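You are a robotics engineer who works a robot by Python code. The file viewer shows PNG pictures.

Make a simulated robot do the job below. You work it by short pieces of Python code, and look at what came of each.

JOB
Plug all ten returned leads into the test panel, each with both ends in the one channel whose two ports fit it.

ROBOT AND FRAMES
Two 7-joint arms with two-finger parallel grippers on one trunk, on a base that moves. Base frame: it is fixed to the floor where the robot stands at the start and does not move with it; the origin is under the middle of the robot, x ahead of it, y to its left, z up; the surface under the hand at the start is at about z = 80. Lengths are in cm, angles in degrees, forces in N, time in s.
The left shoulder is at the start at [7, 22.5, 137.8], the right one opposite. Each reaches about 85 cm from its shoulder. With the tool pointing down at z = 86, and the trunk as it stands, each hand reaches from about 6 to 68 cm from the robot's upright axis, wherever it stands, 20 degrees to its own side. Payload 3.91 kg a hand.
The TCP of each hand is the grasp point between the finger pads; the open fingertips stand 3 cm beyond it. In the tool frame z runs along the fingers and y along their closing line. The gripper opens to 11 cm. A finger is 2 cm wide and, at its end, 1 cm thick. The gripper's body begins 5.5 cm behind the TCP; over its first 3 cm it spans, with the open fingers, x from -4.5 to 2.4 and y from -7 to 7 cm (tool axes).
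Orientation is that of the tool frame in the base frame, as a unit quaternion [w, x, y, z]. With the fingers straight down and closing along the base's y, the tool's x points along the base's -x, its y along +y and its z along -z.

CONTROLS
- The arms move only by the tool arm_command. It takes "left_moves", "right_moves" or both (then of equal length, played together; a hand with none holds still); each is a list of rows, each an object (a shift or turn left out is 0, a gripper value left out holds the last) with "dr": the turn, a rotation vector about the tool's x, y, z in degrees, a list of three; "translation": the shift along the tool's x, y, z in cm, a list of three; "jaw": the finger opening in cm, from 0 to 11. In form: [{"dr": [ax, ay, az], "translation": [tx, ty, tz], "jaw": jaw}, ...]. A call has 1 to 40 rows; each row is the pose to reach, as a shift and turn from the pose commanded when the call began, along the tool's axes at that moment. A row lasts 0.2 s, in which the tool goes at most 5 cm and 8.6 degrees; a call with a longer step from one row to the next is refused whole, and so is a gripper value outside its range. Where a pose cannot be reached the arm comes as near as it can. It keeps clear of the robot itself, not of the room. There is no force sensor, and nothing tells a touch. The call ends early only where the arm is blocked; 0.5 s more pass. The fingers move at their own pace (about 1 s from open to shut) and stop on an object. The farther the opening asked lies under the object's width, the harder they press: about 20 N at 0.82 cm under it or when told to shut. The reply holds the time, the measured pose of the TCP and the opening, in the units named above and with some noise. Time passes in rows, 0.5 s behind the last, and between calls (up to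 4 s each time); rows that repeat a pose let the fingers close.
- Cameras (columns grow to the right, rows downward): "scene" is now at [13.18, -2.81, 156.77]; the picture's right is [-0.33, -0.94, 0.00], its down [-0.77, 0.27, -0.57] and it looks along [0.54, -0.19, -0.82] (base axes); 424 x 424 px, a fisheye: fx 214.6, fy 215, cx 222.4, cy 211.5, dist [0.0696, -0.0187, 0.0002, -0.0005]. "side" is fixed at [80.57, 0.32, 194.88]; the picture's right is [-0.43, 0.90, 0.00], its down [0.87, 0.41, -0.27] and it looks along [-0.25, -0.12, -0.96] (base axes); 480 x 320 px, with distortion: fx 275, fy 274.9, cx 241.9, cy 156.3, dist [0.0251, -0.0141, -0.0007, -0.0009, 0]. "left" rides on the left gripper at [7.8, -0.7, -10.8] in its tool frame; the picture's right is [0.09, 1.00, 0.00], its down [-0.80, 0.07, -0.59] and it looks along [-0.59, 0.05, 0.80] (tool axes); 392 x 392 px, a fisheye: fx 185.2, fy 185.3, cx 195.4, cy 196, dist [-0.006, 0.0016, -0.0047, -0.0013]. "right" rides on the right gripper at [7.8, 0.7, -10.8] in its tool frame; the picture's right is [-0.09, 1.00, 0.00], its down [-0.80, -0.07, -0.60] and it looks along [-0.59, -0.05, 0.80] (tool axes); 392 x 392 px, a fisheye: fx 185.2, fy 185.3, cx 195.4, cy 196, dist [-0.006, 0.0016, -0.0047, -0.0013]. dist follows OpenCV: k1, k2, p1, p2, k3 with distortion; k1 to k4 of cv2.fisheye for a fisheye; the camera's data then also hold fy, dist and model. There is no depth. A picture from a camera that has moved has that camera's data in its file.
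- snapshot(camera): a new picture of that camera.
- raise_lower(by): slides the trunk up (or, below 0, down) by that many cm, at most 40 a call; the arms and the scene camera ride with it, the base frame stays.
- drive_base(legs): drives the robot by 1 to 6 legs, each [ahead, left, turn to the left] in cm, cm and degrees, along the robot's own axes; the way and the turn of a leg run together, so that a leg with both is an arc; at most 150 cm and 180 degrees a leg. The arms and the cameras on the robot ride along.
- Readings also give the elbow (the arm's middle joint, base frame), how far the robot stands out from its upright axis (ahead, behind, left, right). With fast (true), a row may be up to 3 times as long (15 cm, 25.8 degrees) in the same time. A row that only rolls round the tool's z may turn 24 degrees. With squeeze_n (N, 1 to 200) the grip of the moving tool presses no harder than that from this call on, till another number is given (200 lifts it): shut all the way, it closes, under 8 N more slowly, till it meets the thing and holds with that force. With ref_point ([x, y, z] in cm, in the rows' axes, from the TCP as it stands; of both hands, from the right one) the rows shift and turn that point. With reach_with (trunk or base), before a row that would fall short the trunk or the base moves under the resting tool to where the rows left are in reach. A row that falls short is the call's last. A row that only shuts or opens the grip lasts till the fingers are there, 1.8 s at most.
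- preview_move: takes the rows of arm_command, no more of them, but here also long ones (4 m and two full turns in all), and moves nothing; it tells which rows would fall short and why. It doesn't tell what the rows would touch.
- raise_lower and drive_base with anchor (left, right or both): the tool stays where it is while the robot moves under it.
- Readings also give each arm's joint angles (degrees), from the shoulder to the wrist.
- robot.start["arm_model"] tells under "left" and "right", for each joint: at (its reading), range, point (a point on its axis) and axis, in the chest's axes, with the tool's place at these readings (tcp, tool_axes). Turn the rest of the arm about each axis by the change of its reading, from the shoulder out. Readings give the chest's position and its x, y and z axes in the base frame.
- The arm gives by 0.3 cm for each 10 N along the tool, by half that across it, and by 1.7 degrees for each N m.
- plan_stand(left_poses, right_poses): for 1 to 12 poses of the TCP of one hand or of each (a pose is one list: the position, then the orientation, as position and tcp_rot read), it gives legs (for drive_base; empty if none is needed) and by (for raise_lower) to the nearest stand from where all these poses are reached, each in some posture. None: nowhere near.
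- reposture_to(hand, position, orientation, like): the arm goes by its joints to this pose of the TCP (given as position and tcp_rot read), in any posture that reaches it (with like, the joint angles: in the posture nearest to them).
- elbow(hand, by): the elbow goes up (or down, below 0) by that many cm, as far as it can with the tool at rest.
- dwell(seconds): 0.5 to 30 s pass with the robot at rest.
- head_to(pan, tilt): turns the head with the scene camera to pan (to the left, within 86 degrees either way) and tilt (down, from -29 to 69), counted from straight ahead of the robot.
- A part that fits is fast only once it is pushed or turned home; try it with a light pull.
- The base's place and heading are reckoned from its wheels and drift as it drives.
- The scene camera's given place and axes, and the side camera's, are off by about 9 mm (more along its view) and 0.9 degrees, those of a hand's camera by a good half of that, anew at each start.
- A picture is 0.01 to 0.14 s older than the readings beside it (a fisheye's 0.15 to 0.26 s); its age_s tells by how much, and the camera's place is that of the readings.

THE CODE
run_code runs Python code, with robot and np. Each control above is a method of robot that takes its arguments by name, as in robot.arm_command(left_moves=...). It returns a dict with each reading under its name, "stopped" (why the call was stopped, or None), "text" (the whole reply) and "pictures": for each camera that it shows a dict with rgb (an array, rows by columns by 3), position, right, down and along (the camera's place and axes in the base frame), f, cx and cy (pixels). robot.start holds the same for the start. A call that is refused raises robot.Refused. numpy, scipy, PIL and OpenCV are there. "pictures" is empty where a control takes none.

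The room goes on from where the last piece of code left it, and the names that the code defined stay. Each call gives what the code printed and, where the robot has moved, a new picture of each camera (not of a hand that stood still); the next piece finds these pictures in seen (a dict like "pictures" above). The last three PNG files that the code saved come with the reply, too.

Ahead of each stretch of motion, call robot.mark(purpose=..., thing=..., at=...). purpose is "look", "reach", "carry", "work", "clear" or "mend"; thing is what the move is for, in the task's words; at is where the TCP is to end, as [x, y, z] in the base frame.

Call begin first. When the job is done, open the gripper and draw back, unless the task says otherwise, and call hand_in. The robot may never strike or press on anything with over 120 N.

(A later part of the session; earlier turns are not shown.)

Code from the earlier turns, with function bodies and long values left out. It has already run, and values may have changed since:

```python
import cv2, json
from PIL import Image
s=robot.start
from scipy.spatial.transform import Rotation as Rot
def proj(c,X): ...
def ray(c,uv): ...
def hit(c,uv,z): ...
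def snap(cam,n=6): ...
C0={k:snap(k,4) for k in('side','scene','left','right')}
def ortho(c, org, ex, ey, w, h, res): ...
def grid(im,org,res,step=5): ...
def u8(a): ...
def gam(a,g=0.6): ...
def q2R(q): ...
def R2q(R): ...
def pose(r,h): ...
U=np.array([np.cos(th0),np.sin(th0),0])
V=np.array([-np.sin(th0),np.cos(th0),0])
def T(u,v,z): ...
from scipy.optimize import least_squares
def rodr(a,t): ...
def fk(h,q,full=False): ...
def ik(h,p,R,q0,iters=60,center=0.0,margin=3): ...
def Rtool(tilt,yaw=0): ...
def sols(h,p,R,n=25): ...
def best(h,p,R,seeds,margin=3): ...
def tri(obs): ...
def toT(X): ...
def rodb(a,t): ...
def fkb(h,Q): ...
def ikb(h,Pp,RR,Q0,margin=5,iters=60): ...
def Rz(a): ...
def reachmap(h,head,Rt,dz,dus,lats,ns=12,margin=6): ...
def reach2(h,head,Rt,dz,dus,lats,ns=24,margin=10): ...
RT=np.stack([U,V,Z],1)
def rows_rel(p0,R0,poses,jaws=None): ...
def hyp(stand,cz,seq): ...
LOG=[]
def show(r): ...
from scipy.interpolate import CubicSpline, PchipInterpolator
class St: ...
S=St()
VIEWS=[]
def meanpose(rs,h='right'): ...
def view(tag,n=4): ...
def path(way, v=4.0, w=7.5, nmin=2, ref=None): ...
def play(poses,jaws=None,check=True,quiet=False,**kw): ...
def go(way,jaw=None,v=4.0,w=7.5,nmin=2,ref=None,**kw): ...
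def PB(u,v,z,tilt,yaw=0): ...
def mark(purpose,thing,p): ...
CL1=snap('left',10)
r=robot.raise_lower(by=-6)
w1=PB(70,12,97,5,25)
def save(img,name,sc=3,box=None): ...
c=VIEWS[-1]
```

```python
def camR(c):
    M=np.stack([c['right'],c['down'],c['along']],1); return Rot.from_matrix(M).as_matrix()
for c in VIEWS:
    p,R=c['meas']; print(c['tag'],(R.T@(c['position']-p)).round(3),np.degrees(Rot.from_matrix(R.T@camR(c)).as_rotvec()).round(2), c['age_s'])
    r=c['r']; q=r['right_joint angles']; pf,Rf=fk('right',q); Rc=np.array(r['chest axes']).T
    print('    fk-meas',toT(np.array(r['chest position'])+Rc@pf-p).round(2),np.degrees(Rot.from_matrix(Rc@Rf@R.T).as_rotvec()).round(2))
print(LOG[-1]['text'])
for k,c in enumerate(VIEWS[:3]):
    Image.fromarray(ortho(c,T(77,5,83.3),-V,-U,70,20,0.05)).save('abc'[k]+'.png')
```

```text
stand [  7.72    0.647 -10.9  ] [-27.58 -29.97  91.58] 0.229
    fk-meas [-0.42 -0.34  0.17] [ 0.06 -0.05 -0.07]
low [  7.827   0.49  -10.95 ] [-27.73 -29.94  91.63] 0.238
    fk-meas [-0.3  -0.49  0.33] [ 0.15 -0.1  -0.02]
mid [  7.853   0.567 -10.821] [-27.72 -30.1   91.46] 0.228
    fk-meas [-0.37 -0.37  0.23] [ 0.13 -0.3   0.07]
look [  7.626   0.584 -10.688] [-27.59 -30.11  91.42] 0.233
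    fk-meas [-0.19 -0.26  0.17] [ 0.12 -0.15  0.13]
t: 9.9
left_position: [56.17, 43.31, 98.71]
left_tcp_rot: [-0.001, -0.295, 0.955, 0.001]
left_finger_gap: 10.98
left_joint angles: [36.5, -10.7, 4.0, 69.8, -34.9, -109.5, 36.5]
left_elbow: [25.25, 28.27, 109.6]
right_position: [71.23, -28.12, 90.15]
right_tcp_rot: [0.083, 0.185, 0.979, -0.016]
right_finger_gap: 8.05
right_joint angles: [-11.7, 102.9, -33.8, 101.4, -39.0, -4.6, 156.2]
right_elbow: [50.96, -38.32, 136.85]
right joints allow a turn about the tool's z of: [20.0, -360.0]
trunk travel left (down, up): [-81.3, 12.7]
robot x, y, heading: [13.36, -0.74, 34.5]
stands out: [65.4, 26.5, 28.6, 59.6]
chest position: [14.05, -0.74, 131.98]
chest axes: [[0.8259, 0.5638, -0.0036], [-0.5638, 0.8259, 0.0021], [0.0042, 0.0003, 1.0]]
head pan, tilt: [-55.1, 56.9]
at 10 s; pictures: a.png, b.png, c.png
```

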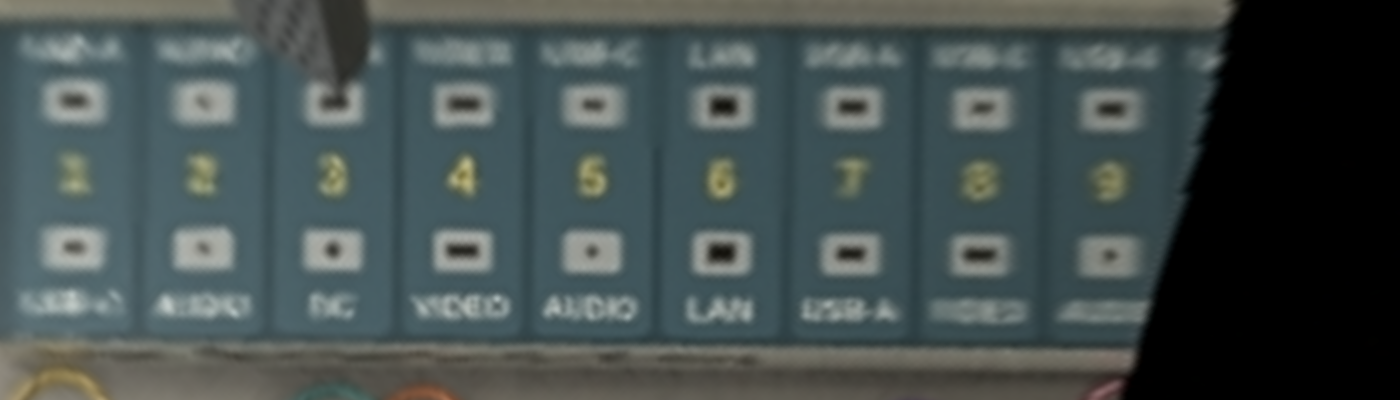

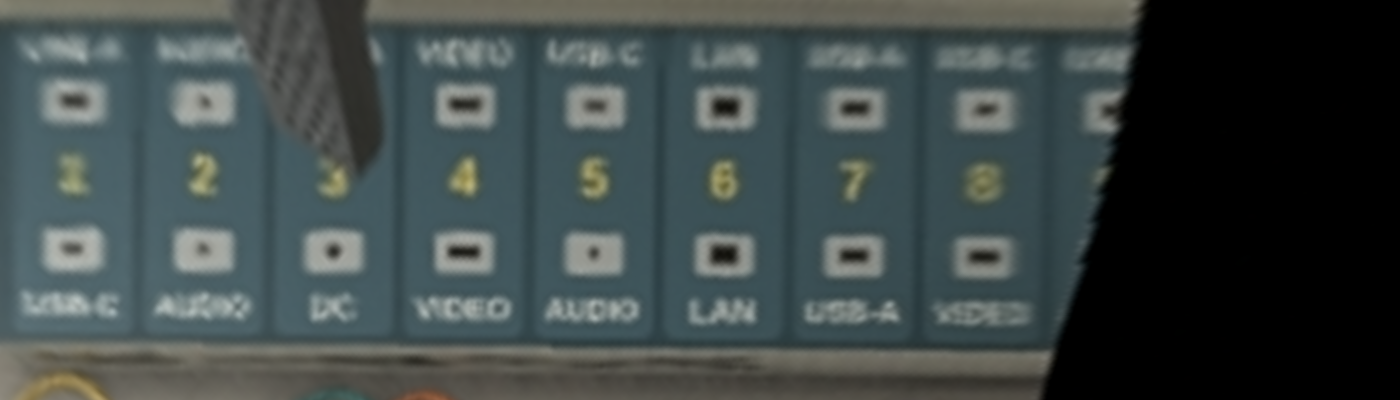

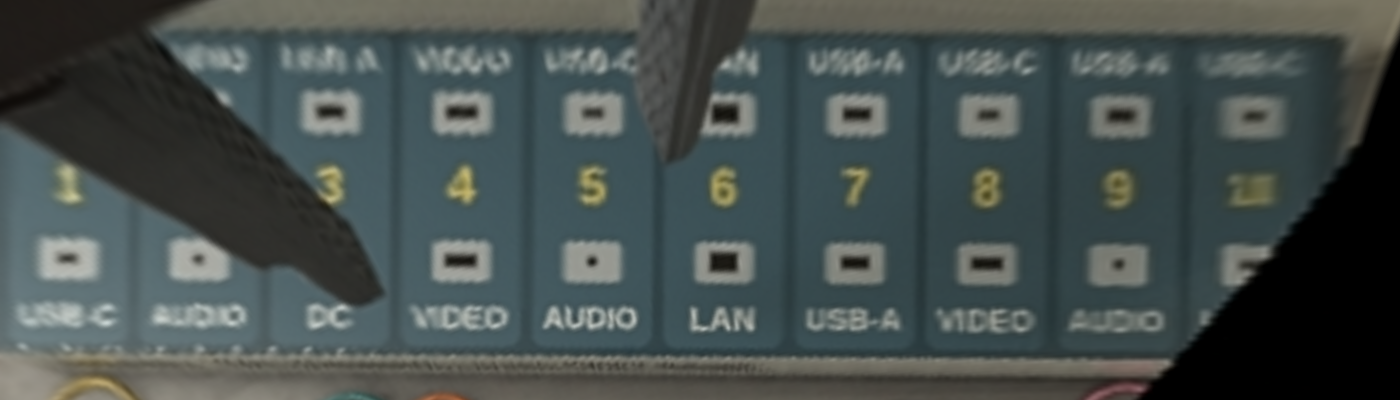

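```python
from scipy.ndimage import gaussian_filter
TYPES={1:('USBC','USBA'),2:('AUD','AUD'),3:('DC','USBA'),4:('VID','VID'),5:('AUD','USBC'),6:('LAN','LAN'),7:('USBA','USBA'),8:('VID','USBC'),9:('AUD','USBA'),10:('USBC','USBC')} # (front, back)
HOLE={'USBA':(0.63,1.37),'VID':(0.63,1.58),'LAN':(0.97,1.35),'USBC':(0.43,1.0),'AUD':(0.52,0.52),'DC':(0.72,0.72)}
K=St(); K.pitch=6.45; K.sp=7.3; K.plate=(2.05,2.85)
K.hp=np.array([7.78,0.6,-10.82]); K.hR=Rot.from_rotvec(np.radians([-27.65,-30.03,91.52])).as_matrix()
K.pan={0:(T(77.4,5.3,83.3),RT.copy()),1:(T(77.9,4.3,83.3),RT@Rz(-0.4))}
def portP(ch,row): return np.array([(row-0.5)*K.sp,(5.5-ch)*K.pitch,0.])
def withpose(c,p,R):
    d=dict(c); d['position']=p; d['right'],d['down'],d['along']=R[:,0],R[:,1],R[:,2]; return d
def camtool(c): return withpose(c,K.hp,K.hR)
def gmask(c,gap,grow=3):
    ct=camtool(c); m=np.zeros((392,392),np.uint8)
    for sg in(-1,1):
        for (z0,z1,t) in((-6,-0.8,2.0),(-0.8,3.05,1.15)):
            pts=np.array([[x,sg*(gap/2+y),z] for x in(-1.05,1.05) for y in(0,t) for z in np.linspace(z0,z1,5)])
            cv2.fillConvexPoly(m,cv2.convexHull(np.round(proj(ct,pts)).astype(np.int32)),1)
    cv2.fillPoly(m,[np.array([[72,232],[130,236],[200,234],[260,228],[322,218],[335,255],[356,285],[350,392],[45,392],[45,295],[58,260]])],1)
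    yy,xx=np.mgrid[:392,:392]; m[np.hypot(xx-195.4,yy-196)>203]=1
    return cv2.dilate(m,np.ones((2*grow+1,2*grow+1),np.uint8))>0
def sdbox(x,y,a,b,r):
    qx=np.abs(x)-a+r; qy=np.abs(y)-b+r
    return np.hypot(np.maximum(qx,0),np.maximum(qy,0))+np.minimum(np.maximum(qx,qy),0)-r
def fitplate(cp,ch,row,mask=None,sig=0.65,free=False,ret=False,search=0.0):
    # cp: camera in the panel's frame
    P0=portP(ch,row); ty=TYPES[ch][row]; mu,mv=1.5,2.0
    cs=proj(cp,P0+np.array([[a,b,0] for a in(-mu-search,mu+search) for b in(-mv-search,mv+search)]))
    x0,y0=np.floor(cs.min(0)).astype(int)-2; x1,y1=np.ceil(cs.max(0)).astype(int)+3
    H,W=cp['rgb'].shape[:2]; c0=proj(cp,P0)
    if not(4<c0[0]<W-4 and 4<c0[1]<H-4): return None
    x0=max(x0,0);y0=max(y0,0);x1=min(x1,W);y1=min(y1,H)
    if (x1-x0)*(y1-y0)>12000: return None
    ss=3; gx,gy=np.meshgrid((np.arange(x0*ss,x1*ss)+.5)/ss-.5,(np.arange(y0*ss,y1*ss)+.5)/ss-.5)
    X=hit(cp,np.stack([gx,gy],-1),0)-P0; xu,xv=X[...,0],X[...,1]
    gu=np.hypot(*np.gradient(xu)); gv=np.hypot(*np.gradient(xv))
    img=cp['rgb'][y0:y1,x0:x1,0]*0.7+cp['rgb'][y0:y1,x0:x1,1]*0.3
    ok=np.ones(img.shape,bool) if mask is None else ~mask[y0:y1,x0:x1]
    cu,cv_=xu[1::ss,1::ss],xv[1::ss,1::ss]
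    def layers(p):
        a,b=xu-p[0],xv-p[1]; pl=p[2:4] if free else K.plate; ho=p[4:6] if free else HOLE[ty]; sg=p[6] if free else sig
        def cov(d): return np.clip(0.5-d/(np.hypot(*np.gradient(d))+1e-6),0,1)
        L1=cov(sdbox(a,b,pl[0]/2,pl[1]/2,0.3)); L2=cov(np.hypot(a,b)-ho[0]/2 if ty in('AUD','DC') else sdbox(a,b,ho[0]/2,ho[1]/2,0.02))
        return [gaussian_filter(L,sg*ss)[1::ss,1::ss] for L in(L1,L2)]
    p=np.zeros(2)
    if search:
        bb=1e9
        for a in np.arange(-search,search+.01,0.25):
            for b in np.arange(-search,search+.01,0.25):
                ins=(sdbox(cu-a,cv_-b,K.plate[0]/2,K.plate[1]/2,.3)<0)&ok; out=(abs(cu-a)<mu)&(abs(cv_-b)<mv)&~ins&ok
                if ins.sum()>3 and out.sum()>3:
                    sc=img[out].mean()-img[ins].mean()
                    if sc<bb: bb=sc;p=np.array([a,b])
    reg=(abs(cu-p[0])<mu)&(abs(cv_-p[1])<mv); sel=reg&ok
    if sel.sum()<30 or sel.sum()<0.8*reg.sum(): return None
    def res(p,full=False):
        L1,L2=layers(p); A=np.stack([np.ones(sel.sum()),L1[sel],L2[sel],cv_[sel]],1); co=np.linalg.lstsq(A,img[sel],rcond=None)[0]
        e=(A@co-img[sel]); return (e,co) if full else e
    if free: p=np.r_[p,K.plate,HOLE[ty],sig]
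    o=least_squares(lambda d:res(p+d-1),np.ones(len(p)),diff_step=0.004,loss='soft_l1',f_scale=6,max_nfev=15); p=p+o.x-1
    e,co=res(p,True)
    return dict(ch=ch,row=row,off=p,uv=proj(cp,P0+[p[0],p[1],0]),q=e.std()/max(co[1],1),con=co[1],n=int(sel.sum()))
def inpanel(c,pc,Rc,pan):
    return withpose(c,pan[1].T@(pc-pan[0]),pan[1].T@Rc)
def pnp(c,obs,p0,R0,sp=1.0,sr=1.0):
    X=np.array([portP(o['ch'],o['row']) for o in obs]); uv=np.array([o['uv'] for o in obs])
    def f(x): return np.r_[((proj(withpose(c,p0+x[:3],Rot.from_rotvec(np.radians(x[3:])).as_matrix()@R0),X)-uv)/0.15).ravel(),x[:3]/sp,x[3:]/sr]
    o=least_squares(f,np.zeros(6),loss='soft_l1'); x=o.x
    return p0+x[:3],Rot.from_rotvec(np.radians(x[3:])).as_matrix()@R0,o.fun[:-6].reshape(-1,2)*0.15
def detect(c,cp,search=0.0,qmax=0.14,mask=None,skip=()):
    m=gmask(c,c['gap'],1)
    if mask is not None: m=m|mask
    obs=[fitplate(cp,ch,row,m,search=search) for ch in range(1,11) for row in(0,1) if (ch,row) not in skip]
    return [o for o in obs if o and o['q']<qmax and o['con']>25]
c=dict(C0['right']); c.update(tag='start',stand=0,gap=11.,meas=pose(s,'right'),cmd=pose(s,'right'),r=s,i=-1); V0=c
for c in [V0]+VIEWS:
    cp=inpanel(c,c['position'],camR(c),K.pan[c['stand']]); obs=detect(c,cp,search=1.0)
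    p,R,e=pnp(c,obs,cp['position'],camR(cp)); cp=withpose(c,p,R); obs=detect(c,cp); p,R,e=pnp(c,obs,p,R)
    c['obs']=obs; c['cp']=(p,R); print(c['tag'],len(obs),p.round(2),'rms',e.std().round(3),[round(o['q'],2) for o in obs])
c=VIEWS[3]; cp=withpose(c,*c['cp'])
for ch,row in((5,0),(6,0),(7,0),(8,0),(7,1),(5,1),(4,0)):
    o=fitplate(cp,ch,row,gmask(c,8.05,0),free=True); print(ch,row,TYPES[ch][row],o and o['off'].round(3),o and o['q'])
```

```text
start 10 [-37.33 -20.22  41.58] rms 0.039 [np.float64(0.07), np.float64(0.09), np.float64(0.08), np.float64(0.11), np.float64(0.08), np.float64(0.1), np.float64(0.09), np.float64(0.08), np.float64(0.08), np.float64(0.09)]
stand 17 [-24.24   9.32  41.78] rms 0.045 [np.float64(0.07), np.float64(0.07), np.float64(0.05), np.float64(0.06), np.float64(0.05), np.float64(0.04), np.float64(0.07), np.float64(0.03), np.float64(0.07), np.float64(0.04), np.float64(0.07), np.float64(0.05), np.float64(0.06), np.float64(0.05), np.float64(0.05), np.float64(0.05), np.float64(0.05)]
low 15 [-24.18   9.36  35.72] rms 0.037 [np.float64(0.06), np.float64(0.08), np.float64(0.05), np.float64(0.07), np.float64(0.05), np.float64(0.06), np.float64(0.05), np.float64(0.04), np.float64(0.04), np.float64(0.05), np.float64(0.05), np.float64(0.04), np.float64(0.06), np.float64(0.05), np.float64(0.05)]
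mid 14 [-15.76   1.46  23.48] rms 0.075 [np.float64(0.06), np.float64(0.07), np.float64(0.07), np.float64(0.07), np.float64(0.06), np.float64(0.07), np.float64(0.07), np.float64(0.06), np.float64(0.07), np.float64(0.06), np.float64(0.05), np.float64(0.05), np.float64(0.05), np.float64(0.06)]
look 15 [-10.3   -6.81  15.8 ] rms 0.122 [np.float64(0.06), np.float64(0.09), np.float64(0.07), np.float64(0.09), np.float64(0.07), np.float64(0.07), np.float64(0.07), np.float64(0.09), np.float64(0.09), np.float64(0.08), np.float64(0.08), np.float64(0.07), np.float64(0.07), np.float64(0.05), np.float64(0.06)]
5 0 AUD [-0.003 -0.012  1.991  2.835  0.469  0.52   0.583] 0.05783666489900766
6 0 LAN [0.013 0.    1.986 2.853 0.93  1.332 0.683] 0.0743472196698591
7 0 USBA [0.009 0.008 1.984 2.858 0.578 1.366 0.702] 0.06316039976819032
8 0 VID [0.008 0.009 1.986 2.85  0.585 1.553 0.643] 0.056414942048707666
7 1 USBA [-0.005 -0.018  1.984  2.873  0.582  1.385  0.763] 0.0644447190928825
5 1 USBC [-0.012 -0.001  2.024  2.837  0.388  1.015  0.706] 0.06930217751721013
4 0 VID [ 0.015 -0.003  1.985  2.829  0.603  1.543  0.606] 0.07142333522066276
at 10 s; pictures: none, as the robot has not moved
```

```python
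K.plate=(1.99,2.85); HOLE.update(USBA=(0.58,1.37),VID=(0.59,1.55),LAN=(0.93,1.33),USBC=(0.39,1.0),AUD=(0.5,0.5),DC=(0.7,0.7))
def rv(x): return Rot.from_rotvec(np.radians(x)).as_matrix()
def lg(R): return np.degrees(Rot.from_matrix(R).as_rotvec())
# aspect ratio of the port grid
def fitaspect(vs):
    def f(sp):
        K.sp=sp[0]; return np.concatenate([pnp(c,c['obs'],*c['cp'])[2].ravel() for c in vs])
    o=least_squares(f,[K.sp],diff_step=1e-3); f(o.x); return o.x[0],o.fun.std()
print(fitaspect(VIEWS),K.sp/K.pitch)
def redo(c,**kw):
    cp=withpose(c,*c['cp']); obs=detect(c,cp,**kw); p,R,e=pnp(c,obs,*c['cp']); c['obs']=obs; c['cp']=(p,R); c['rms']=e.std(); return e
for c in [V0]+VIEWS: e=redo(c); print(c['tag'],c['cp'][0].round(2),c['rms'].round(3))
print(e.round(2).T)
NOMp=np.array([7.77,0.62,-10.82]); NOMR=rv([-27.65,-30.03,91.52])
def toolfromcam(c):
    R=camR(c)@NOMR.T; return c['position']-R@NOMp,R
def toolavg(c):
    a=toolfromcam(c); b=c['meas']; return (a[0]+b[0])/2,Rot.from_matrix([a[1],b[1]]).mean().as_matrix()
def handeye(vs,src=toolavg,verbose=True,apply=False,fixscale=False):
    sts=sorted({c['stand'] for c in vs})
    def un(x):
        pan={}
        for i,k in enumerate(sts):
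            y=x[10+3*i:13+3*i]; pan[k]=(np.array([K.pan[k][0][0]+y[0],K.pan[k][0][1]+y[1],K.pan[1][0][2]+x[7]]),rv([0,0,y[2]])@Rz(np.degrees(np.arctan2(K.pan[k][1][1,0],K.pan[k][1][0,0])))@rv([x[8],x[9],0]))
        return K.hp+x[:3],rv(x[3:6])@K.hR,1+x[6]/100,pan
    def f(x,full=False):
        hp,hR,sc,pan=un(x); E=[]
        for c in vs:
            p,R=src(c); pp,pR=pan[c['stand']]; Rt=pR@c['cp'][1]@hR.T; pt=pp+pR@c['cp'][0]*sc-Rt@hp
            E.append(np.r_[toT(pt-p),toT(lg(Rt@R.T))])
        E=np.array(E)
        return E if full else np.r_[(E/0.07).ravel(),(hp-NOMp)/0.4,lg(hR@NOMR.T)/0.5,x[8:10]/0.1,x[6]*(1e3 if fixscale else 0.1)]
    o=least_squares(f,np.zeros(10+3*len(sts)),loss='soft_l1',f_scale=2); hp,hR,sc,pan=un(o.x); sd=np.sqrt(np.diag(np.linalg.inv(o.jac.T@o.jac)))
    print('hp',hp.round(3),'+-',sd[:3].round(3),'dR',lg(hR@NOMR.T).round(2),'pitch',round(K.pitch*sc,4),'+-',round(sd[6]*0.065,3),'sp',round(K.sp*sc,4),'tilt',o.x[8:10].round(2),'sdz',sd[7].round(3))
    for k in sts: print(' panel',k,toT(pan[k][0]).round(3),lg(RT.T@pan[k][1]).round(2))
    E=f(o.x,True); print(' rms',np.sqrt((E**2).mean(0)).round(3))
    if verbose:
        for c,e in zip(vs,E): print('  ',c['tag'],e.round(2))
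    if apply:
        K.hp,K.hR=hp,hR; K.pitch*=sc; K.sp*=sc; K.pan.update(pan)
        for c in [V0]+VIEWS:
            if 'cp' in c: c['cp']=(c['cp'][0]*sc,c['cp'][1])
for src in(toolfromcam,lambda c:c['meas'],toolavg): handeye([V0]+VIEWS,src)
```

```text
(np.float64(7.25248767361447), np.float64(0.046520110292504954)) 1.1244166935836388
start [-37.13 -20.26  41.71] 0.042
stand [-23.92   9.34  41.94] 0.031
low [-23.94   9.36  35.86] 0.045
mid [-15.6    1.48  23.57] 0.047
look [-10.21  -6.82  15.84] 0.061
[[ 0.01 -0.12 -0.03 -0.03  0.04  0.02  0.08 -0.01 -0.06  0.07 -0.07 -0.03  0.07 -0.02  0.07]
 [ 0.13  0.08  0.01 -0.06 -0.03  0.08  0.01 -0.07 -0.06 -0.07 -0.05  0.09 -0.    0.02  0.03]]
hp [  7.857   0.427 -10.932] +- [0.124 0.175 0.399] dR [-0.51  0.27  0.22] pitch 6.3781 +- 0.021 sp 7.1717 tilt [0.13 0.11] sdz 0.414
 panel 0 [77.497  6.852 83.877] [ 0.13  0.11 -0.63]
 panel 1 [77.195  6.973 83.877] [ 0.13  0.11 -0.66]
 rms [0.135 0.025 0.077 0.053 0.067 0.073]
   start [ 0.    0.   -0.05 -0.02 -0.08  0.  ]
   stand [-0.06 -0.05  0.11 -0.01  0.1  -0.03]
   low [ 0.01  0.03 -0.   -0.04  0.02  0.  ]
   mid [ 0.28  0.   -0.11 -0.09 -0.   -0.07]
   look [-0.09  0.02  0.05  0.06 -0.07  0.14]
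hp [  7.957   0.606 -10.921] +- [0.129 0.169 0.397] dR [-0.53  0.2  -0.02] pitch 6.3446 +- 0.023 sp 7.134 tilt [0.19 0.08] sdz 0.412
 panel 0 [76.98  6.98 84.02] [ 0.19  0.08 -0.4 ]
 panel 1 [76.893  7.229 84.02 ] [ 0.19  0.08 -0.41]
 rms [0.089 0.031 0.121 0.05  0.123 0.096]
   start [ 0.   -0.   -0.22 -0.05 -0.18  0.  ]
   stand [-0.1   0.03  0.11 -0.09  0.14 -0.05]
   low [ 0.03 -0.04  0.09  0.01  0.13 -0.05]
   mid [ 0.16 -0.03 -0.07 -0.05 -0.06 -0.02]
   look [-0.06  0.03  0.02  0.01 -0.04  0.2 ]
hp [  7.9     0.522 -10.928] +- [0.125 0.17  0.398] dR [-0.52  0.24  0.09] pitch 6.3634 +- 0.022 sp 7.1551 tilt [0.16 0.1 ] sdz 0.412
 panel 0 [77.246  6.936 83.942] [ 0.16  0.1  -0.5 ]
 panel 1 [77.05   7.111 83.942] [ 0.16  0.1  -0.52]
 rms [0.11  0.013 0.091 0.044 0.093 0.083]
   start [ 0.    0.   -0.12 -0.04 -0.13  0.  ]
   stand [-0.08 -0.01  0.12 -0.05  0.12 -0.04]
   low [ 0.02 -0.01  0.05 -0.01  0.08 -0.02]
   mid [ 0.22 -0.01 -0.09 -0.07 -0.03 -0.05]
   look [-0.08  0.02  0.04  0.03 -0.06  0.17]
at 10 s; pictures: none, as the robot has not moved
```

```python
handeye([V0]+VIEWS,toolavg,False,apply=True)
def overlay(c,polys,box,sc=8,g=0.7):
    im=u8(cv2.resize(gam(c['rgb'],g)[box[1]:box[3],box[0]:box[2]].astype(np.float32),None,fx=sc,fy=sc,interpolation=cv2.INTER_CUBIC))
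    for uv,col in polys:
        pts=np.round(((np.asarray(uv)-box[:2]+0.5)*sc-0.5)*16).astype(np.int32)
        cv2.polylines(im,[pts],False,col,1,cv2.LINE_AA,4)
    return im
def dens(P,n=8):
    P=np.asarray(P,float); return np.concatenate([np.linspace(a,b,n) for a,b in zip(P[:-1],P[1:])])
def fingerpolys(c,gap=None):
    ct=camtool(c); g=c['gap'] if gap is None else gap
    return [(proj(ct,dens([[1,sg*g/2,-3],[1,sg*g/2,3],[-1,sg*g/2,3],[-1,sg*g/2,-3]])),(255,0,0)) for sg in(-1,1)]
Image.fromarray(np.vstack([overlay(c,fingerpolys(c),(85,150,310,245),7) for c in (VIEWS[0],VIEWS[2])])).save('a.png')
Image.fromarray(np.vstack([overlay(c,fingerpolys(c),(85,150,310,245),7) for c in (VIEWS[1],VIEWS[3])])).save('b.png')
```

```text
hp [  7.9     0.522 -10.928] +- [0.125 0.17  0.398] dR [-0.52  0.24  0.09] pitch 6.3634 +- 0.022 sp 7.1551 tilt [0.16 0.1 ] sdz 0.412
 panel 0 [77.246  6.936 83.942] [ 0.16  0.1  -0.5 ]
 panel 1 [77.05   7.111 83.942] [ 0.16  0.1  -0.52]
 rms [0.11  0.013 0.091 0.044 0.093 0.083]
at 10 s; pictures: a.png, b.png
```

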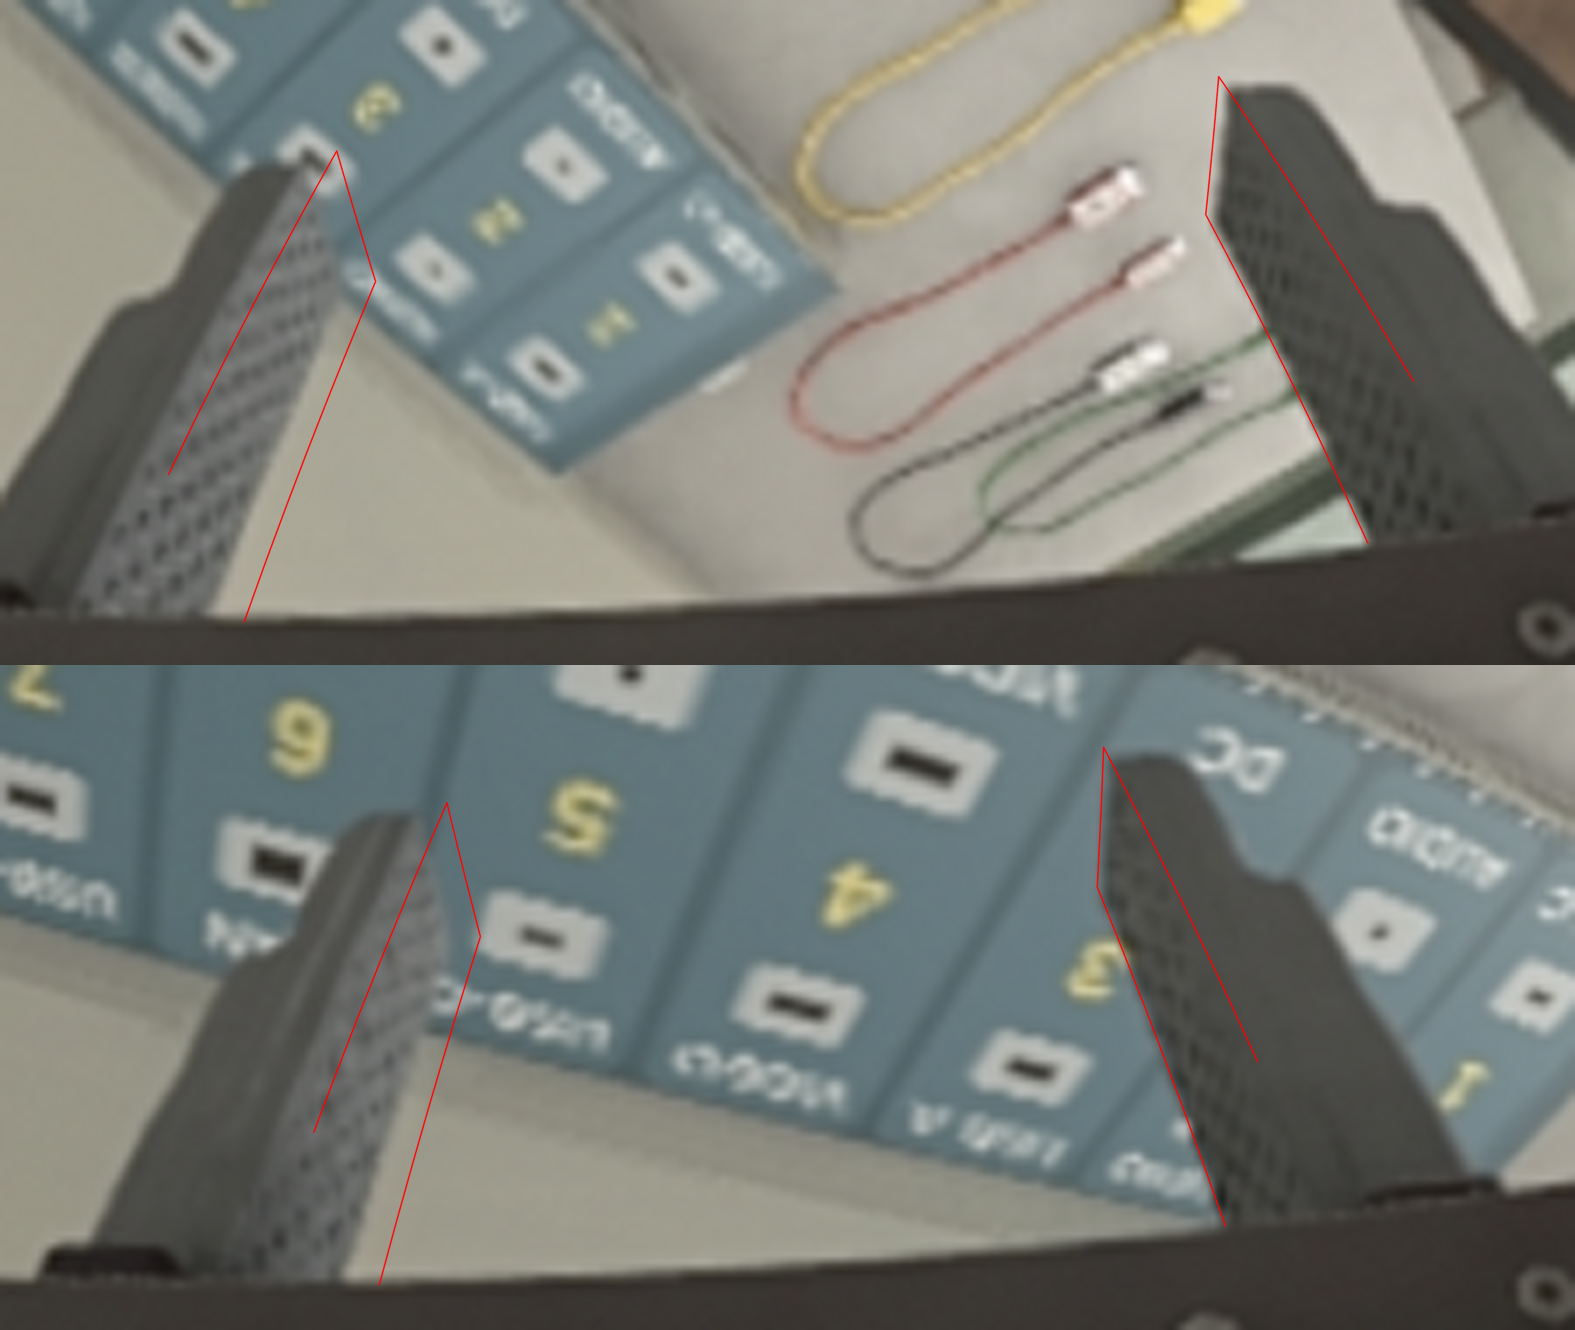

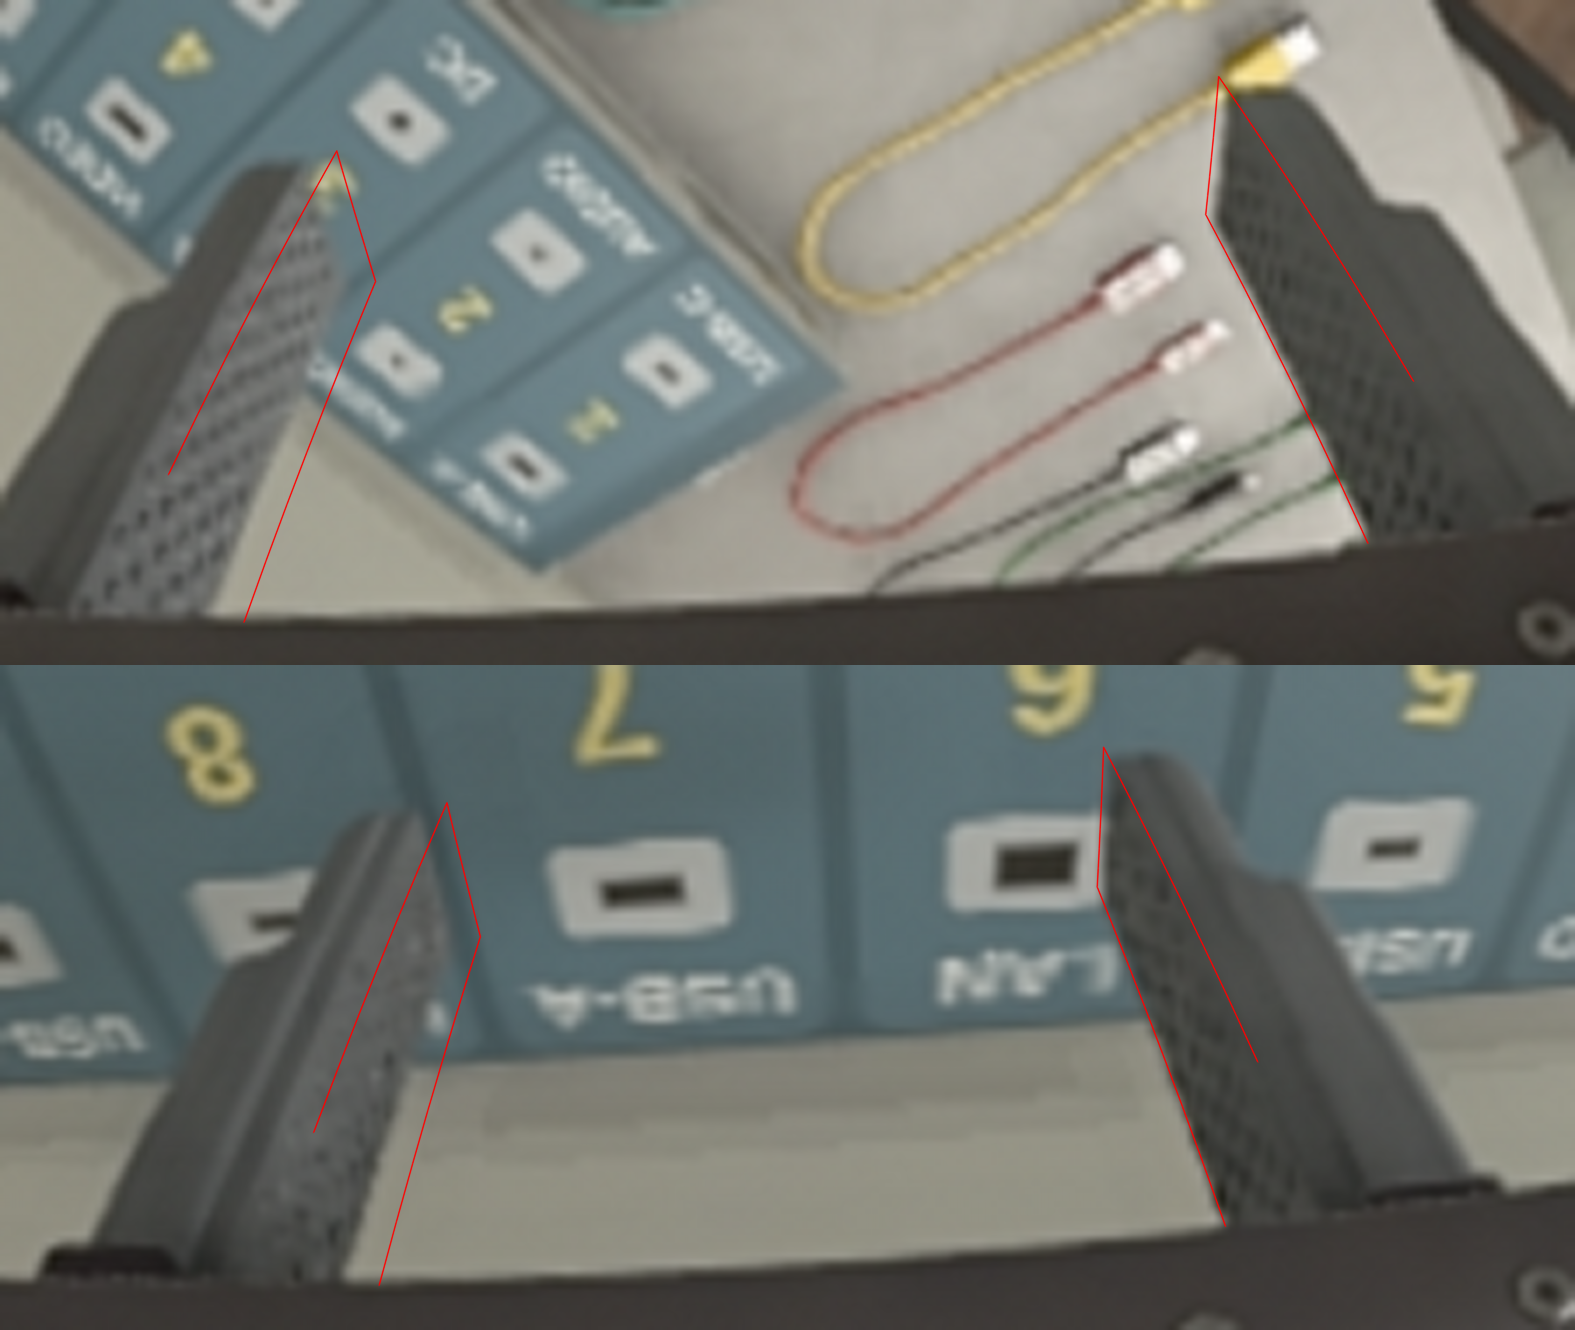

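```python
def px(a,b,box=(85,150),sc=7): return np.array([(a+.5)/sc-.5+box[0],(b+.5)/sc-.5+box[1]])
FC=[(11.0,-1,1,px(303,163)),(11.0,-1,-1,px(342,290)),(11.0,1,1,px(1228,87)),(11.0,1,-1,px(1218,225)),(8.04,-1,1,px(414,148)),(8.04,-1,-1,px(449,285)),(8.04,1,1,px(1114,92)),(8.04,1,-1,px(1105,232))]
def fres(hp,hR,w=1.0,zt=3.0):
    ct=withpose(V0,hp,hR); return np.array([proj(ct,[sx*w,sg*g/2,zt])-uv for g,sg,sx,uv in FC])
o=least_squares(lambda x:np.r_[fres(x[:3],rv(x[3:6])@K.hR).ravel()/0.4,x[3:6]/0.12],np.r_[K.hp,0,0,0]); print(o.x.round(3),(o.fun[:16]*0.4).round(2))
HPF=o.x[:3].copy()
import inspect
def handeye(vs,src=toolavg,verbose=True,apply=False,fixscale=False,wf=1.0):
    sts=sorted({c['stand'] for c in vs})
    def un(x):
        pan={}
        for i,k in enumerate(sts):
            y=x[10+3*i:13+3*i]; pan[k]=(np.array([K.pan[k][0][0]+y[0],K.pan[k][0][1]+y[1],K.pan[1][0][2]+x[7]]),rv([0,0,y[2]])@Rz(np.degrees(np.arctan2(K.pan[k][1][1,0],K.pan[k][1][0,0])))@rv([x[8],x[9],0]))
        return K.hp+x[:3],rv(x[3:6])@K.hR,1+x[6]/100,pan
    def f(x,full=False):
        hp,hR,sc,pan=un(x); E=[]
        for c in vs:
            p,R=src(c); pp,pR=pan[c['stand']]; Rt=pR@c['cp'][1]@hR.T; pt=pp+pR@c['cp'][0]*sc-Rt@hp
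            E.append(np.r_[toT(pt-p),toT(lg(Rt@R.T))])
        E=np.array(E)
        return E if full else np.r_[(E/0.07).ravel(),(hp-NOMp)/0.5,lg(hR@NOMR.T)/0.5,x[8:10]/0.1,x[6]*(1e3 if fixscale else 0.1),wf*fres(hp,hR).ravel()/0.8]
    o=least_squares(f,np.zeros(10+3*len(sts)),loss='soft_l1',f_scale=2); hp,hR,sc,pan=un(o.x); sd=np.sqrt(np.diag(np.linalg.inv(o.jac.T@o.jac)))
    print('hp',hp.round(3),'+-',sd[:3].round(3),'dR',lg(hR@NOMR.T).round(2),'pitch',round(K.pitch*sc,4),'+-',round(sd[6]*0.065,3),'sp',round(K.sp*sc,4),'tilt',o.x[8:10].round(2),'sdz',sd[7].round(3))
    for k in sts: print(' panel',k,toT(pan[k][0]).round(3),lg(RT.T@pan[k][1]).round(2))
    E=f(o.x,True); print(' rms',np.sqrt((E**2).mean(0)).round(3),'fingers',fres(hp,hR).std().round(2))
    if verbose:
        for c,e in zip(vs,E): print('  ',c['tag'],e.round(2))
    if apply:
        K.hp,K.hR=hp,hR; K.pitch*=sc; K.sp*=sc; K.pan.update(pan)
        for c in [V0]+VIEWS:
            if 'cp' in c: c['cp']=(c['cp'][0]*sc,c['cp'][1])
handeye([V0]+VIEWS,apply=True)
def CP(c): return withpose(c,*c['cp'])
EU,EV=np.array([1.,0,0]),np.array([0,1.,0])
def gridP(im,org,res,step=2):
    return grid(im,org,res,step)
org=[-19,-6,-3.3]
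Image.fromarray(np.vstack([gridP(ortho(CP(c),org,-EV,-EU,50,24,0.04),org,0.04) for c in (V0,VIEWS[1])])).save('a.png')
```

```text
[  7.563   0.647 -10.071   0.04   -0.031  -0.085] [-0.33 -0.43  0.22  0.93  0.54 -0.69 -0.17  0.37  0.22 -0.25  0.51  0.25 -0.56 -0.57 -0.37  0.5 ]
hp [  7.625   0.639 -10.159] +- [0.048 0.042 0.074] dR [-0.47  0.22 -0.06] pitch 6.3901 +- 0.021 sp 7.1851 tilt [0.12 0.04] sdz 0.13
 panel 0 [77.599  7.296 83.09 ] [ 0.12  0.04 -0.35]
 panel 1 [77.31   7.371 83.09 ] [ 0.12  0.04 -0.37]
 rms [0.133 0.064 0.105 0.06  0.103 0.087] fingers 0.54
   start [ 0.   -0.   -0.05 -0.04 -0.15  0.  ]
   stand [-0.04 -0.04  0.17 -0.08  0.12 -0.04]
   low [ 0.07 -0.04  0.08 -0.04  0.08 -0.02]
   mid [ 0.14 -0.02 -0.12 -0.06 -0.04 -0.04]
   look [-0.25  0.13 -0.04  0.07 -0.09  0.18]
at 10 s; pictures: a.png
```

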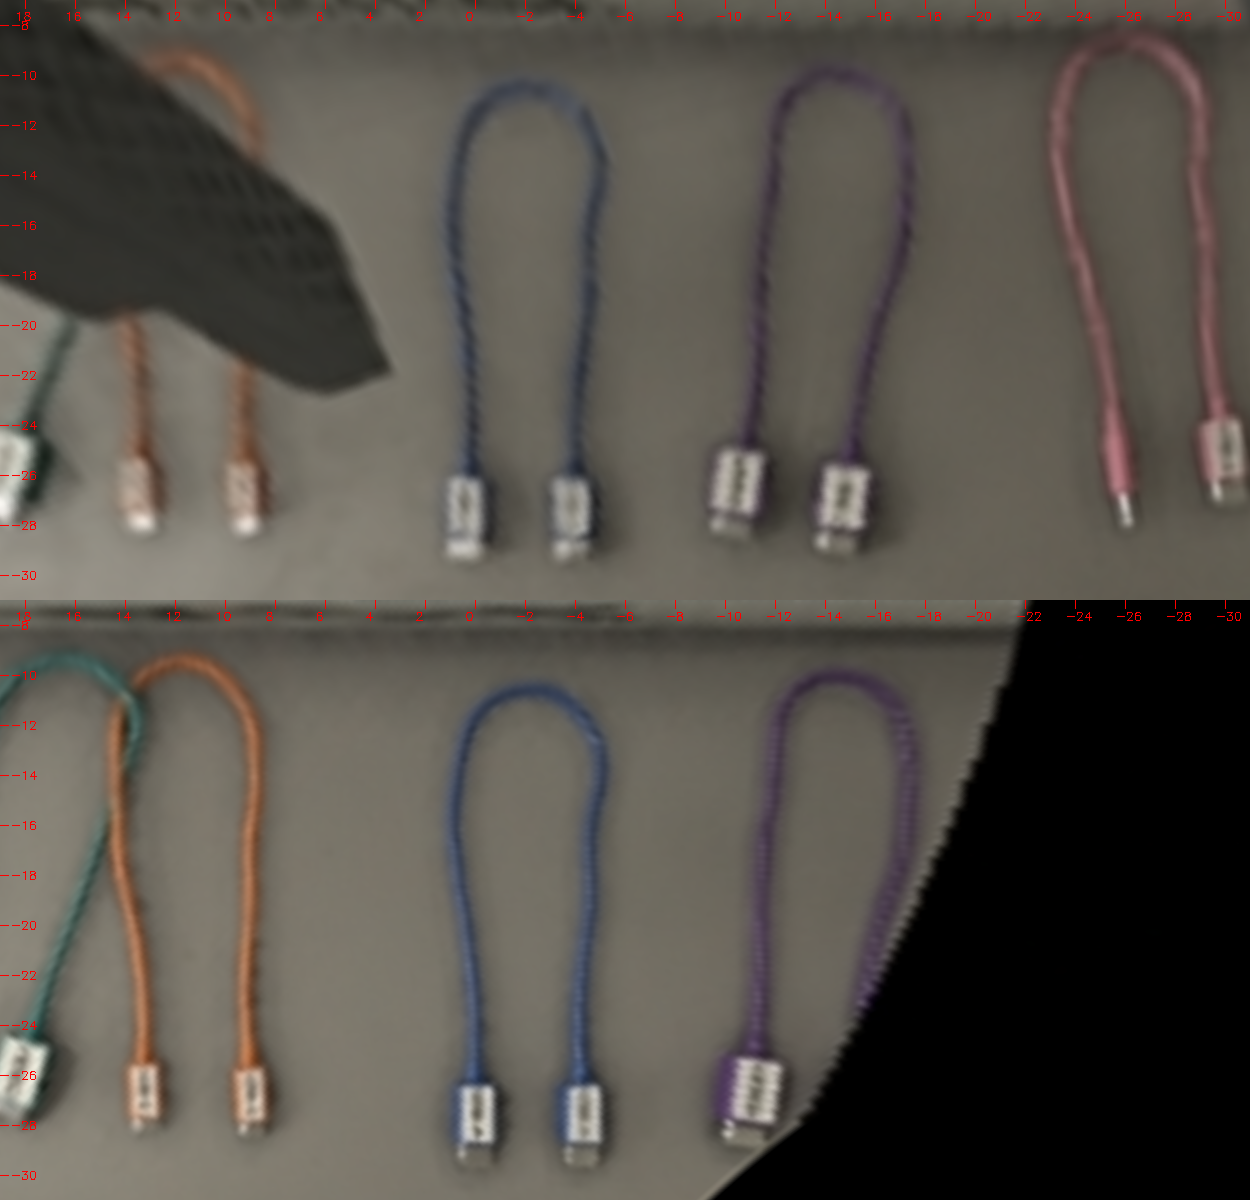

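```python
def P2B(p,R=None,st=None):
    pp,pR=K.pan[S.stand if st is None else st]
    return pp+pR@np.asarray(p,float) if R is None else (pp+pR@np.asarray(p,float),pR@R)
def B2P(p,R,st=None):
    pp,pR=K.pan[S.stand if st is None else st]; return pR.T@(p-pp),pR.T@R
def PP(u,v,z,tilt,yaw=0): return P2B([u,v,z],Rtool(tilt,yaw))
def cam2tool(cp): R=cp[1]@K.hR.T; return cp[0]-R@K.hp,R
def tool2cam(p,R): return p+R@K.hp,R@K.hR
def guess(c): return tool2cam(*B2P(*toolavg(c),c['stand']))
def locate(c,search=0.25,skip=(),mask=None,qmax=0.14):
    c['cp']=guess(c); g=c['cp']
    obs=detect(c,CP(c),search=search,skip=skip,mask=mask,qmax=qmax)
    if len(obs)<4: print(c['tag'],'few plates',len(obs)); c['obs']=obs; c['good']=False; return
    p,R,e=pnp(c,obs,*g,sp=0.3,sr=0.3); c['cp']=(p,R)
    obs=detect(c,CP(c),skip=skip,mask=mask,qmax=qmax); p,R,e=pnp(c,obs,p,R,sp=0.3,sr=0.3)
    keep=np.abs(e).max(1)<0.35; obs=[o for o,k in zip(obs,keep) if k]; p,R,e=pnp(c,obs,p,R,sp=0.3,sr=0.3)
    c['cp']=(p,R); c['obs']=obs; c['good']=len(obs)>=5; c['rms']=e.std()
    t=cam2tool(c['cp']); cm=B2P(*c['cmd'],c['stand'])
    print(c['tag'],'plates',len(obs),'rms',e.std().round(3),'tool',t[0].round(2),'vis-read',(p-g[0]).round(2),lg(R@g[1].T).round(2),'vis-cmd',(t[0]-cm[0]).round(2),lg(t[1]@cm[1].T).round(2))
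for c in VIEWS:
    t=cam2tool(c['cp']); cm=B2P(*c['cmd'],1); print(c['tag'],(t[0]-cm[0]).round(2),lg(t[1]@cm[1].T).round(2)); c['good']=True
ZT=-3.1
def grasp_pose(sh,yaw,gam_=45,back=1.65,clear=0.08):
    # sh: (u,v) of the plug's shoulder; yaw: 0 when the tip points at the robot
    R=Rtool(-(90-gam_),yaw); a=Rz(yaw)@[-1.,0,0]
    C1=np.array([sh[0],sh[1],ZT+clear])-back*a
    return C1-R@np.array([-1,0,3.]),R
gp,gR=grasp_pose((-28.6,-4.1),0); print(gp)
mark('reach','the blue LAN lead',P2B(gp))
go([PP(-14,-5,12,-10)],jaw=5); c=view('A'); locate(c)
go([P2B(gp+[0.5,0,4],gR)],jaw=3.2); c=view('prepick',8); locate(c)
save(gam(c['rgb'],0.8),'a.png',3)
save(gam(c['rgb'],0.8),'b.png',10,(140,100,280,200))
```

```text
stand [-0.07 -0.02  0.13] [-0.11  0.15 -0.07]
low [-0.09  0.03  0.12] [-0.01  0.13 -0.06]
mid [-0.23 -0.11 -0.05] [-0.05  0.37  0.04]
look [-0.59  0.04  0.06] [-0.03  0.2   0.3 ]
[-25.53578644  -4.1         -0.19157288]
t 11.4 rows 6 tcp [62.99  2.37 95.23] meas-cmd [-0.29 -0.06  0.14] [-0.17 -0.    0.22] gap 5.04 q [-3.9, 112.3, -37.2, 120.4, -45.6, 10.6, 169.7] chest 132.02
A plates 10 rms 0.028 tool [-13.87  -5.07  12.  ] vis-read [ 0.34  0.02 -0.17] [-0.01 -0.39 -0.27] vis-cmd [ 0.13 -0.07 -0.  ] [-0.22 -0.42 -0.09]
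t 14.0 rows 7 tcp [52.02  3.38 86.96] meas-cmd [-0.23 -0.04  0.05] [-0.18  0.13 -0.21] gap 3.25 q [-4.5, 74.8, -30.7, 97.1, -77.7, 20.7, 151.0] chest 131.79
prepick few plates 0
at 14 s; pictures: scene, right, side, a.png, b.png
```

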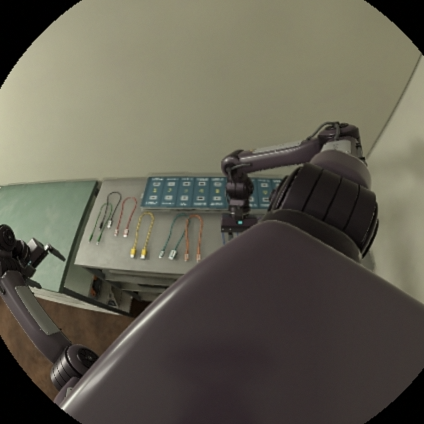

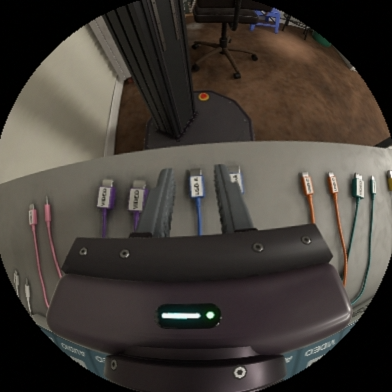

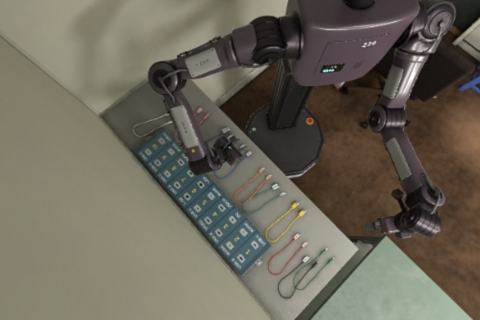

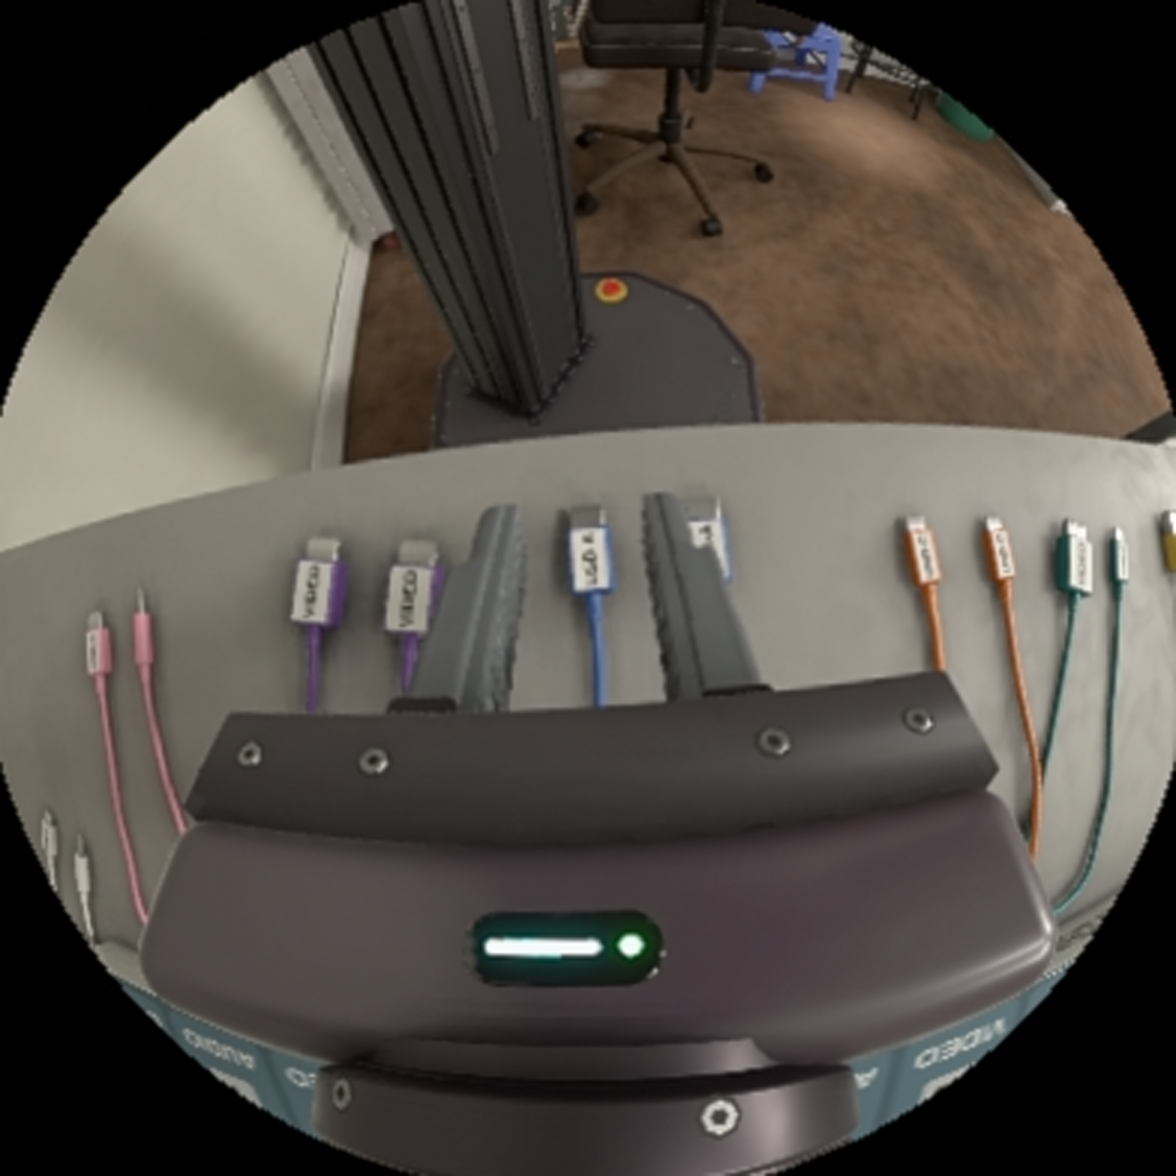

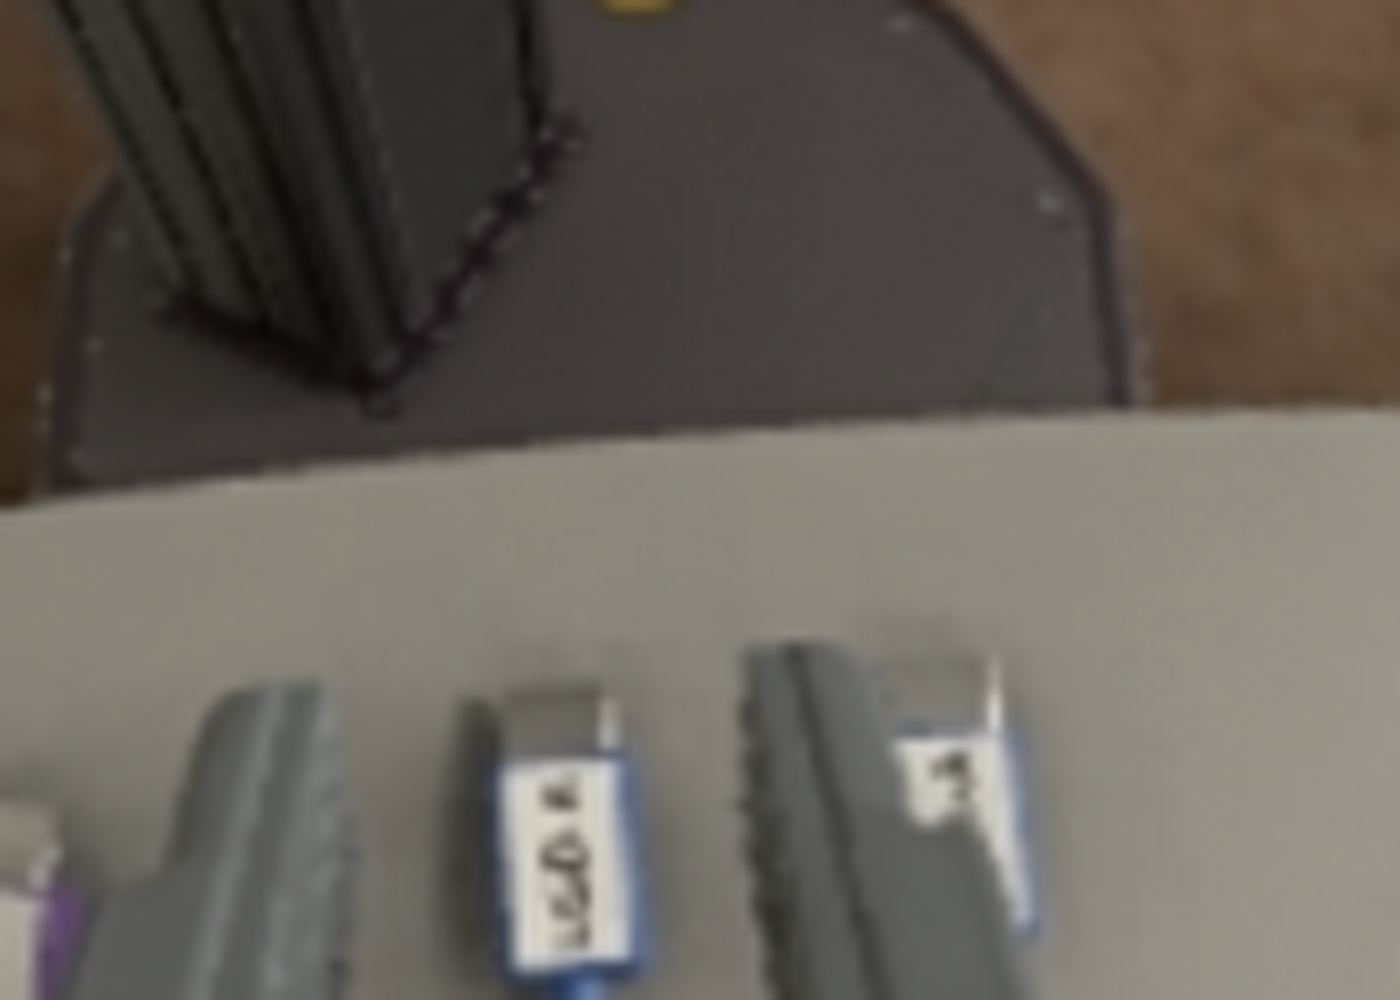

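```python
cA,cB=VIEWS[-2:]
org=[-26,-4,-2.4]
Image.fromarray(np.vstack([grid(ortho(CP(c),org,-EV,-EU,60,9,0.04),org,0.04) for c in (V0,VIEWS[0],VIEWS[1],cA,cB)])).save('a.png')
org=[-27,-6,-2.4]
Image.fromarray(np.vstack([grid(ortho(CP(c),org,-EV,-EU,22,7,0.015),org,0.015,1) for c in (cA,cB)])).save('b.png')
save(gam(cA['rgb'],0.8),'c.png',4,(0,0,392,250))
```

```text
at 14 s; pictures: a.png, b.png, c.png
```

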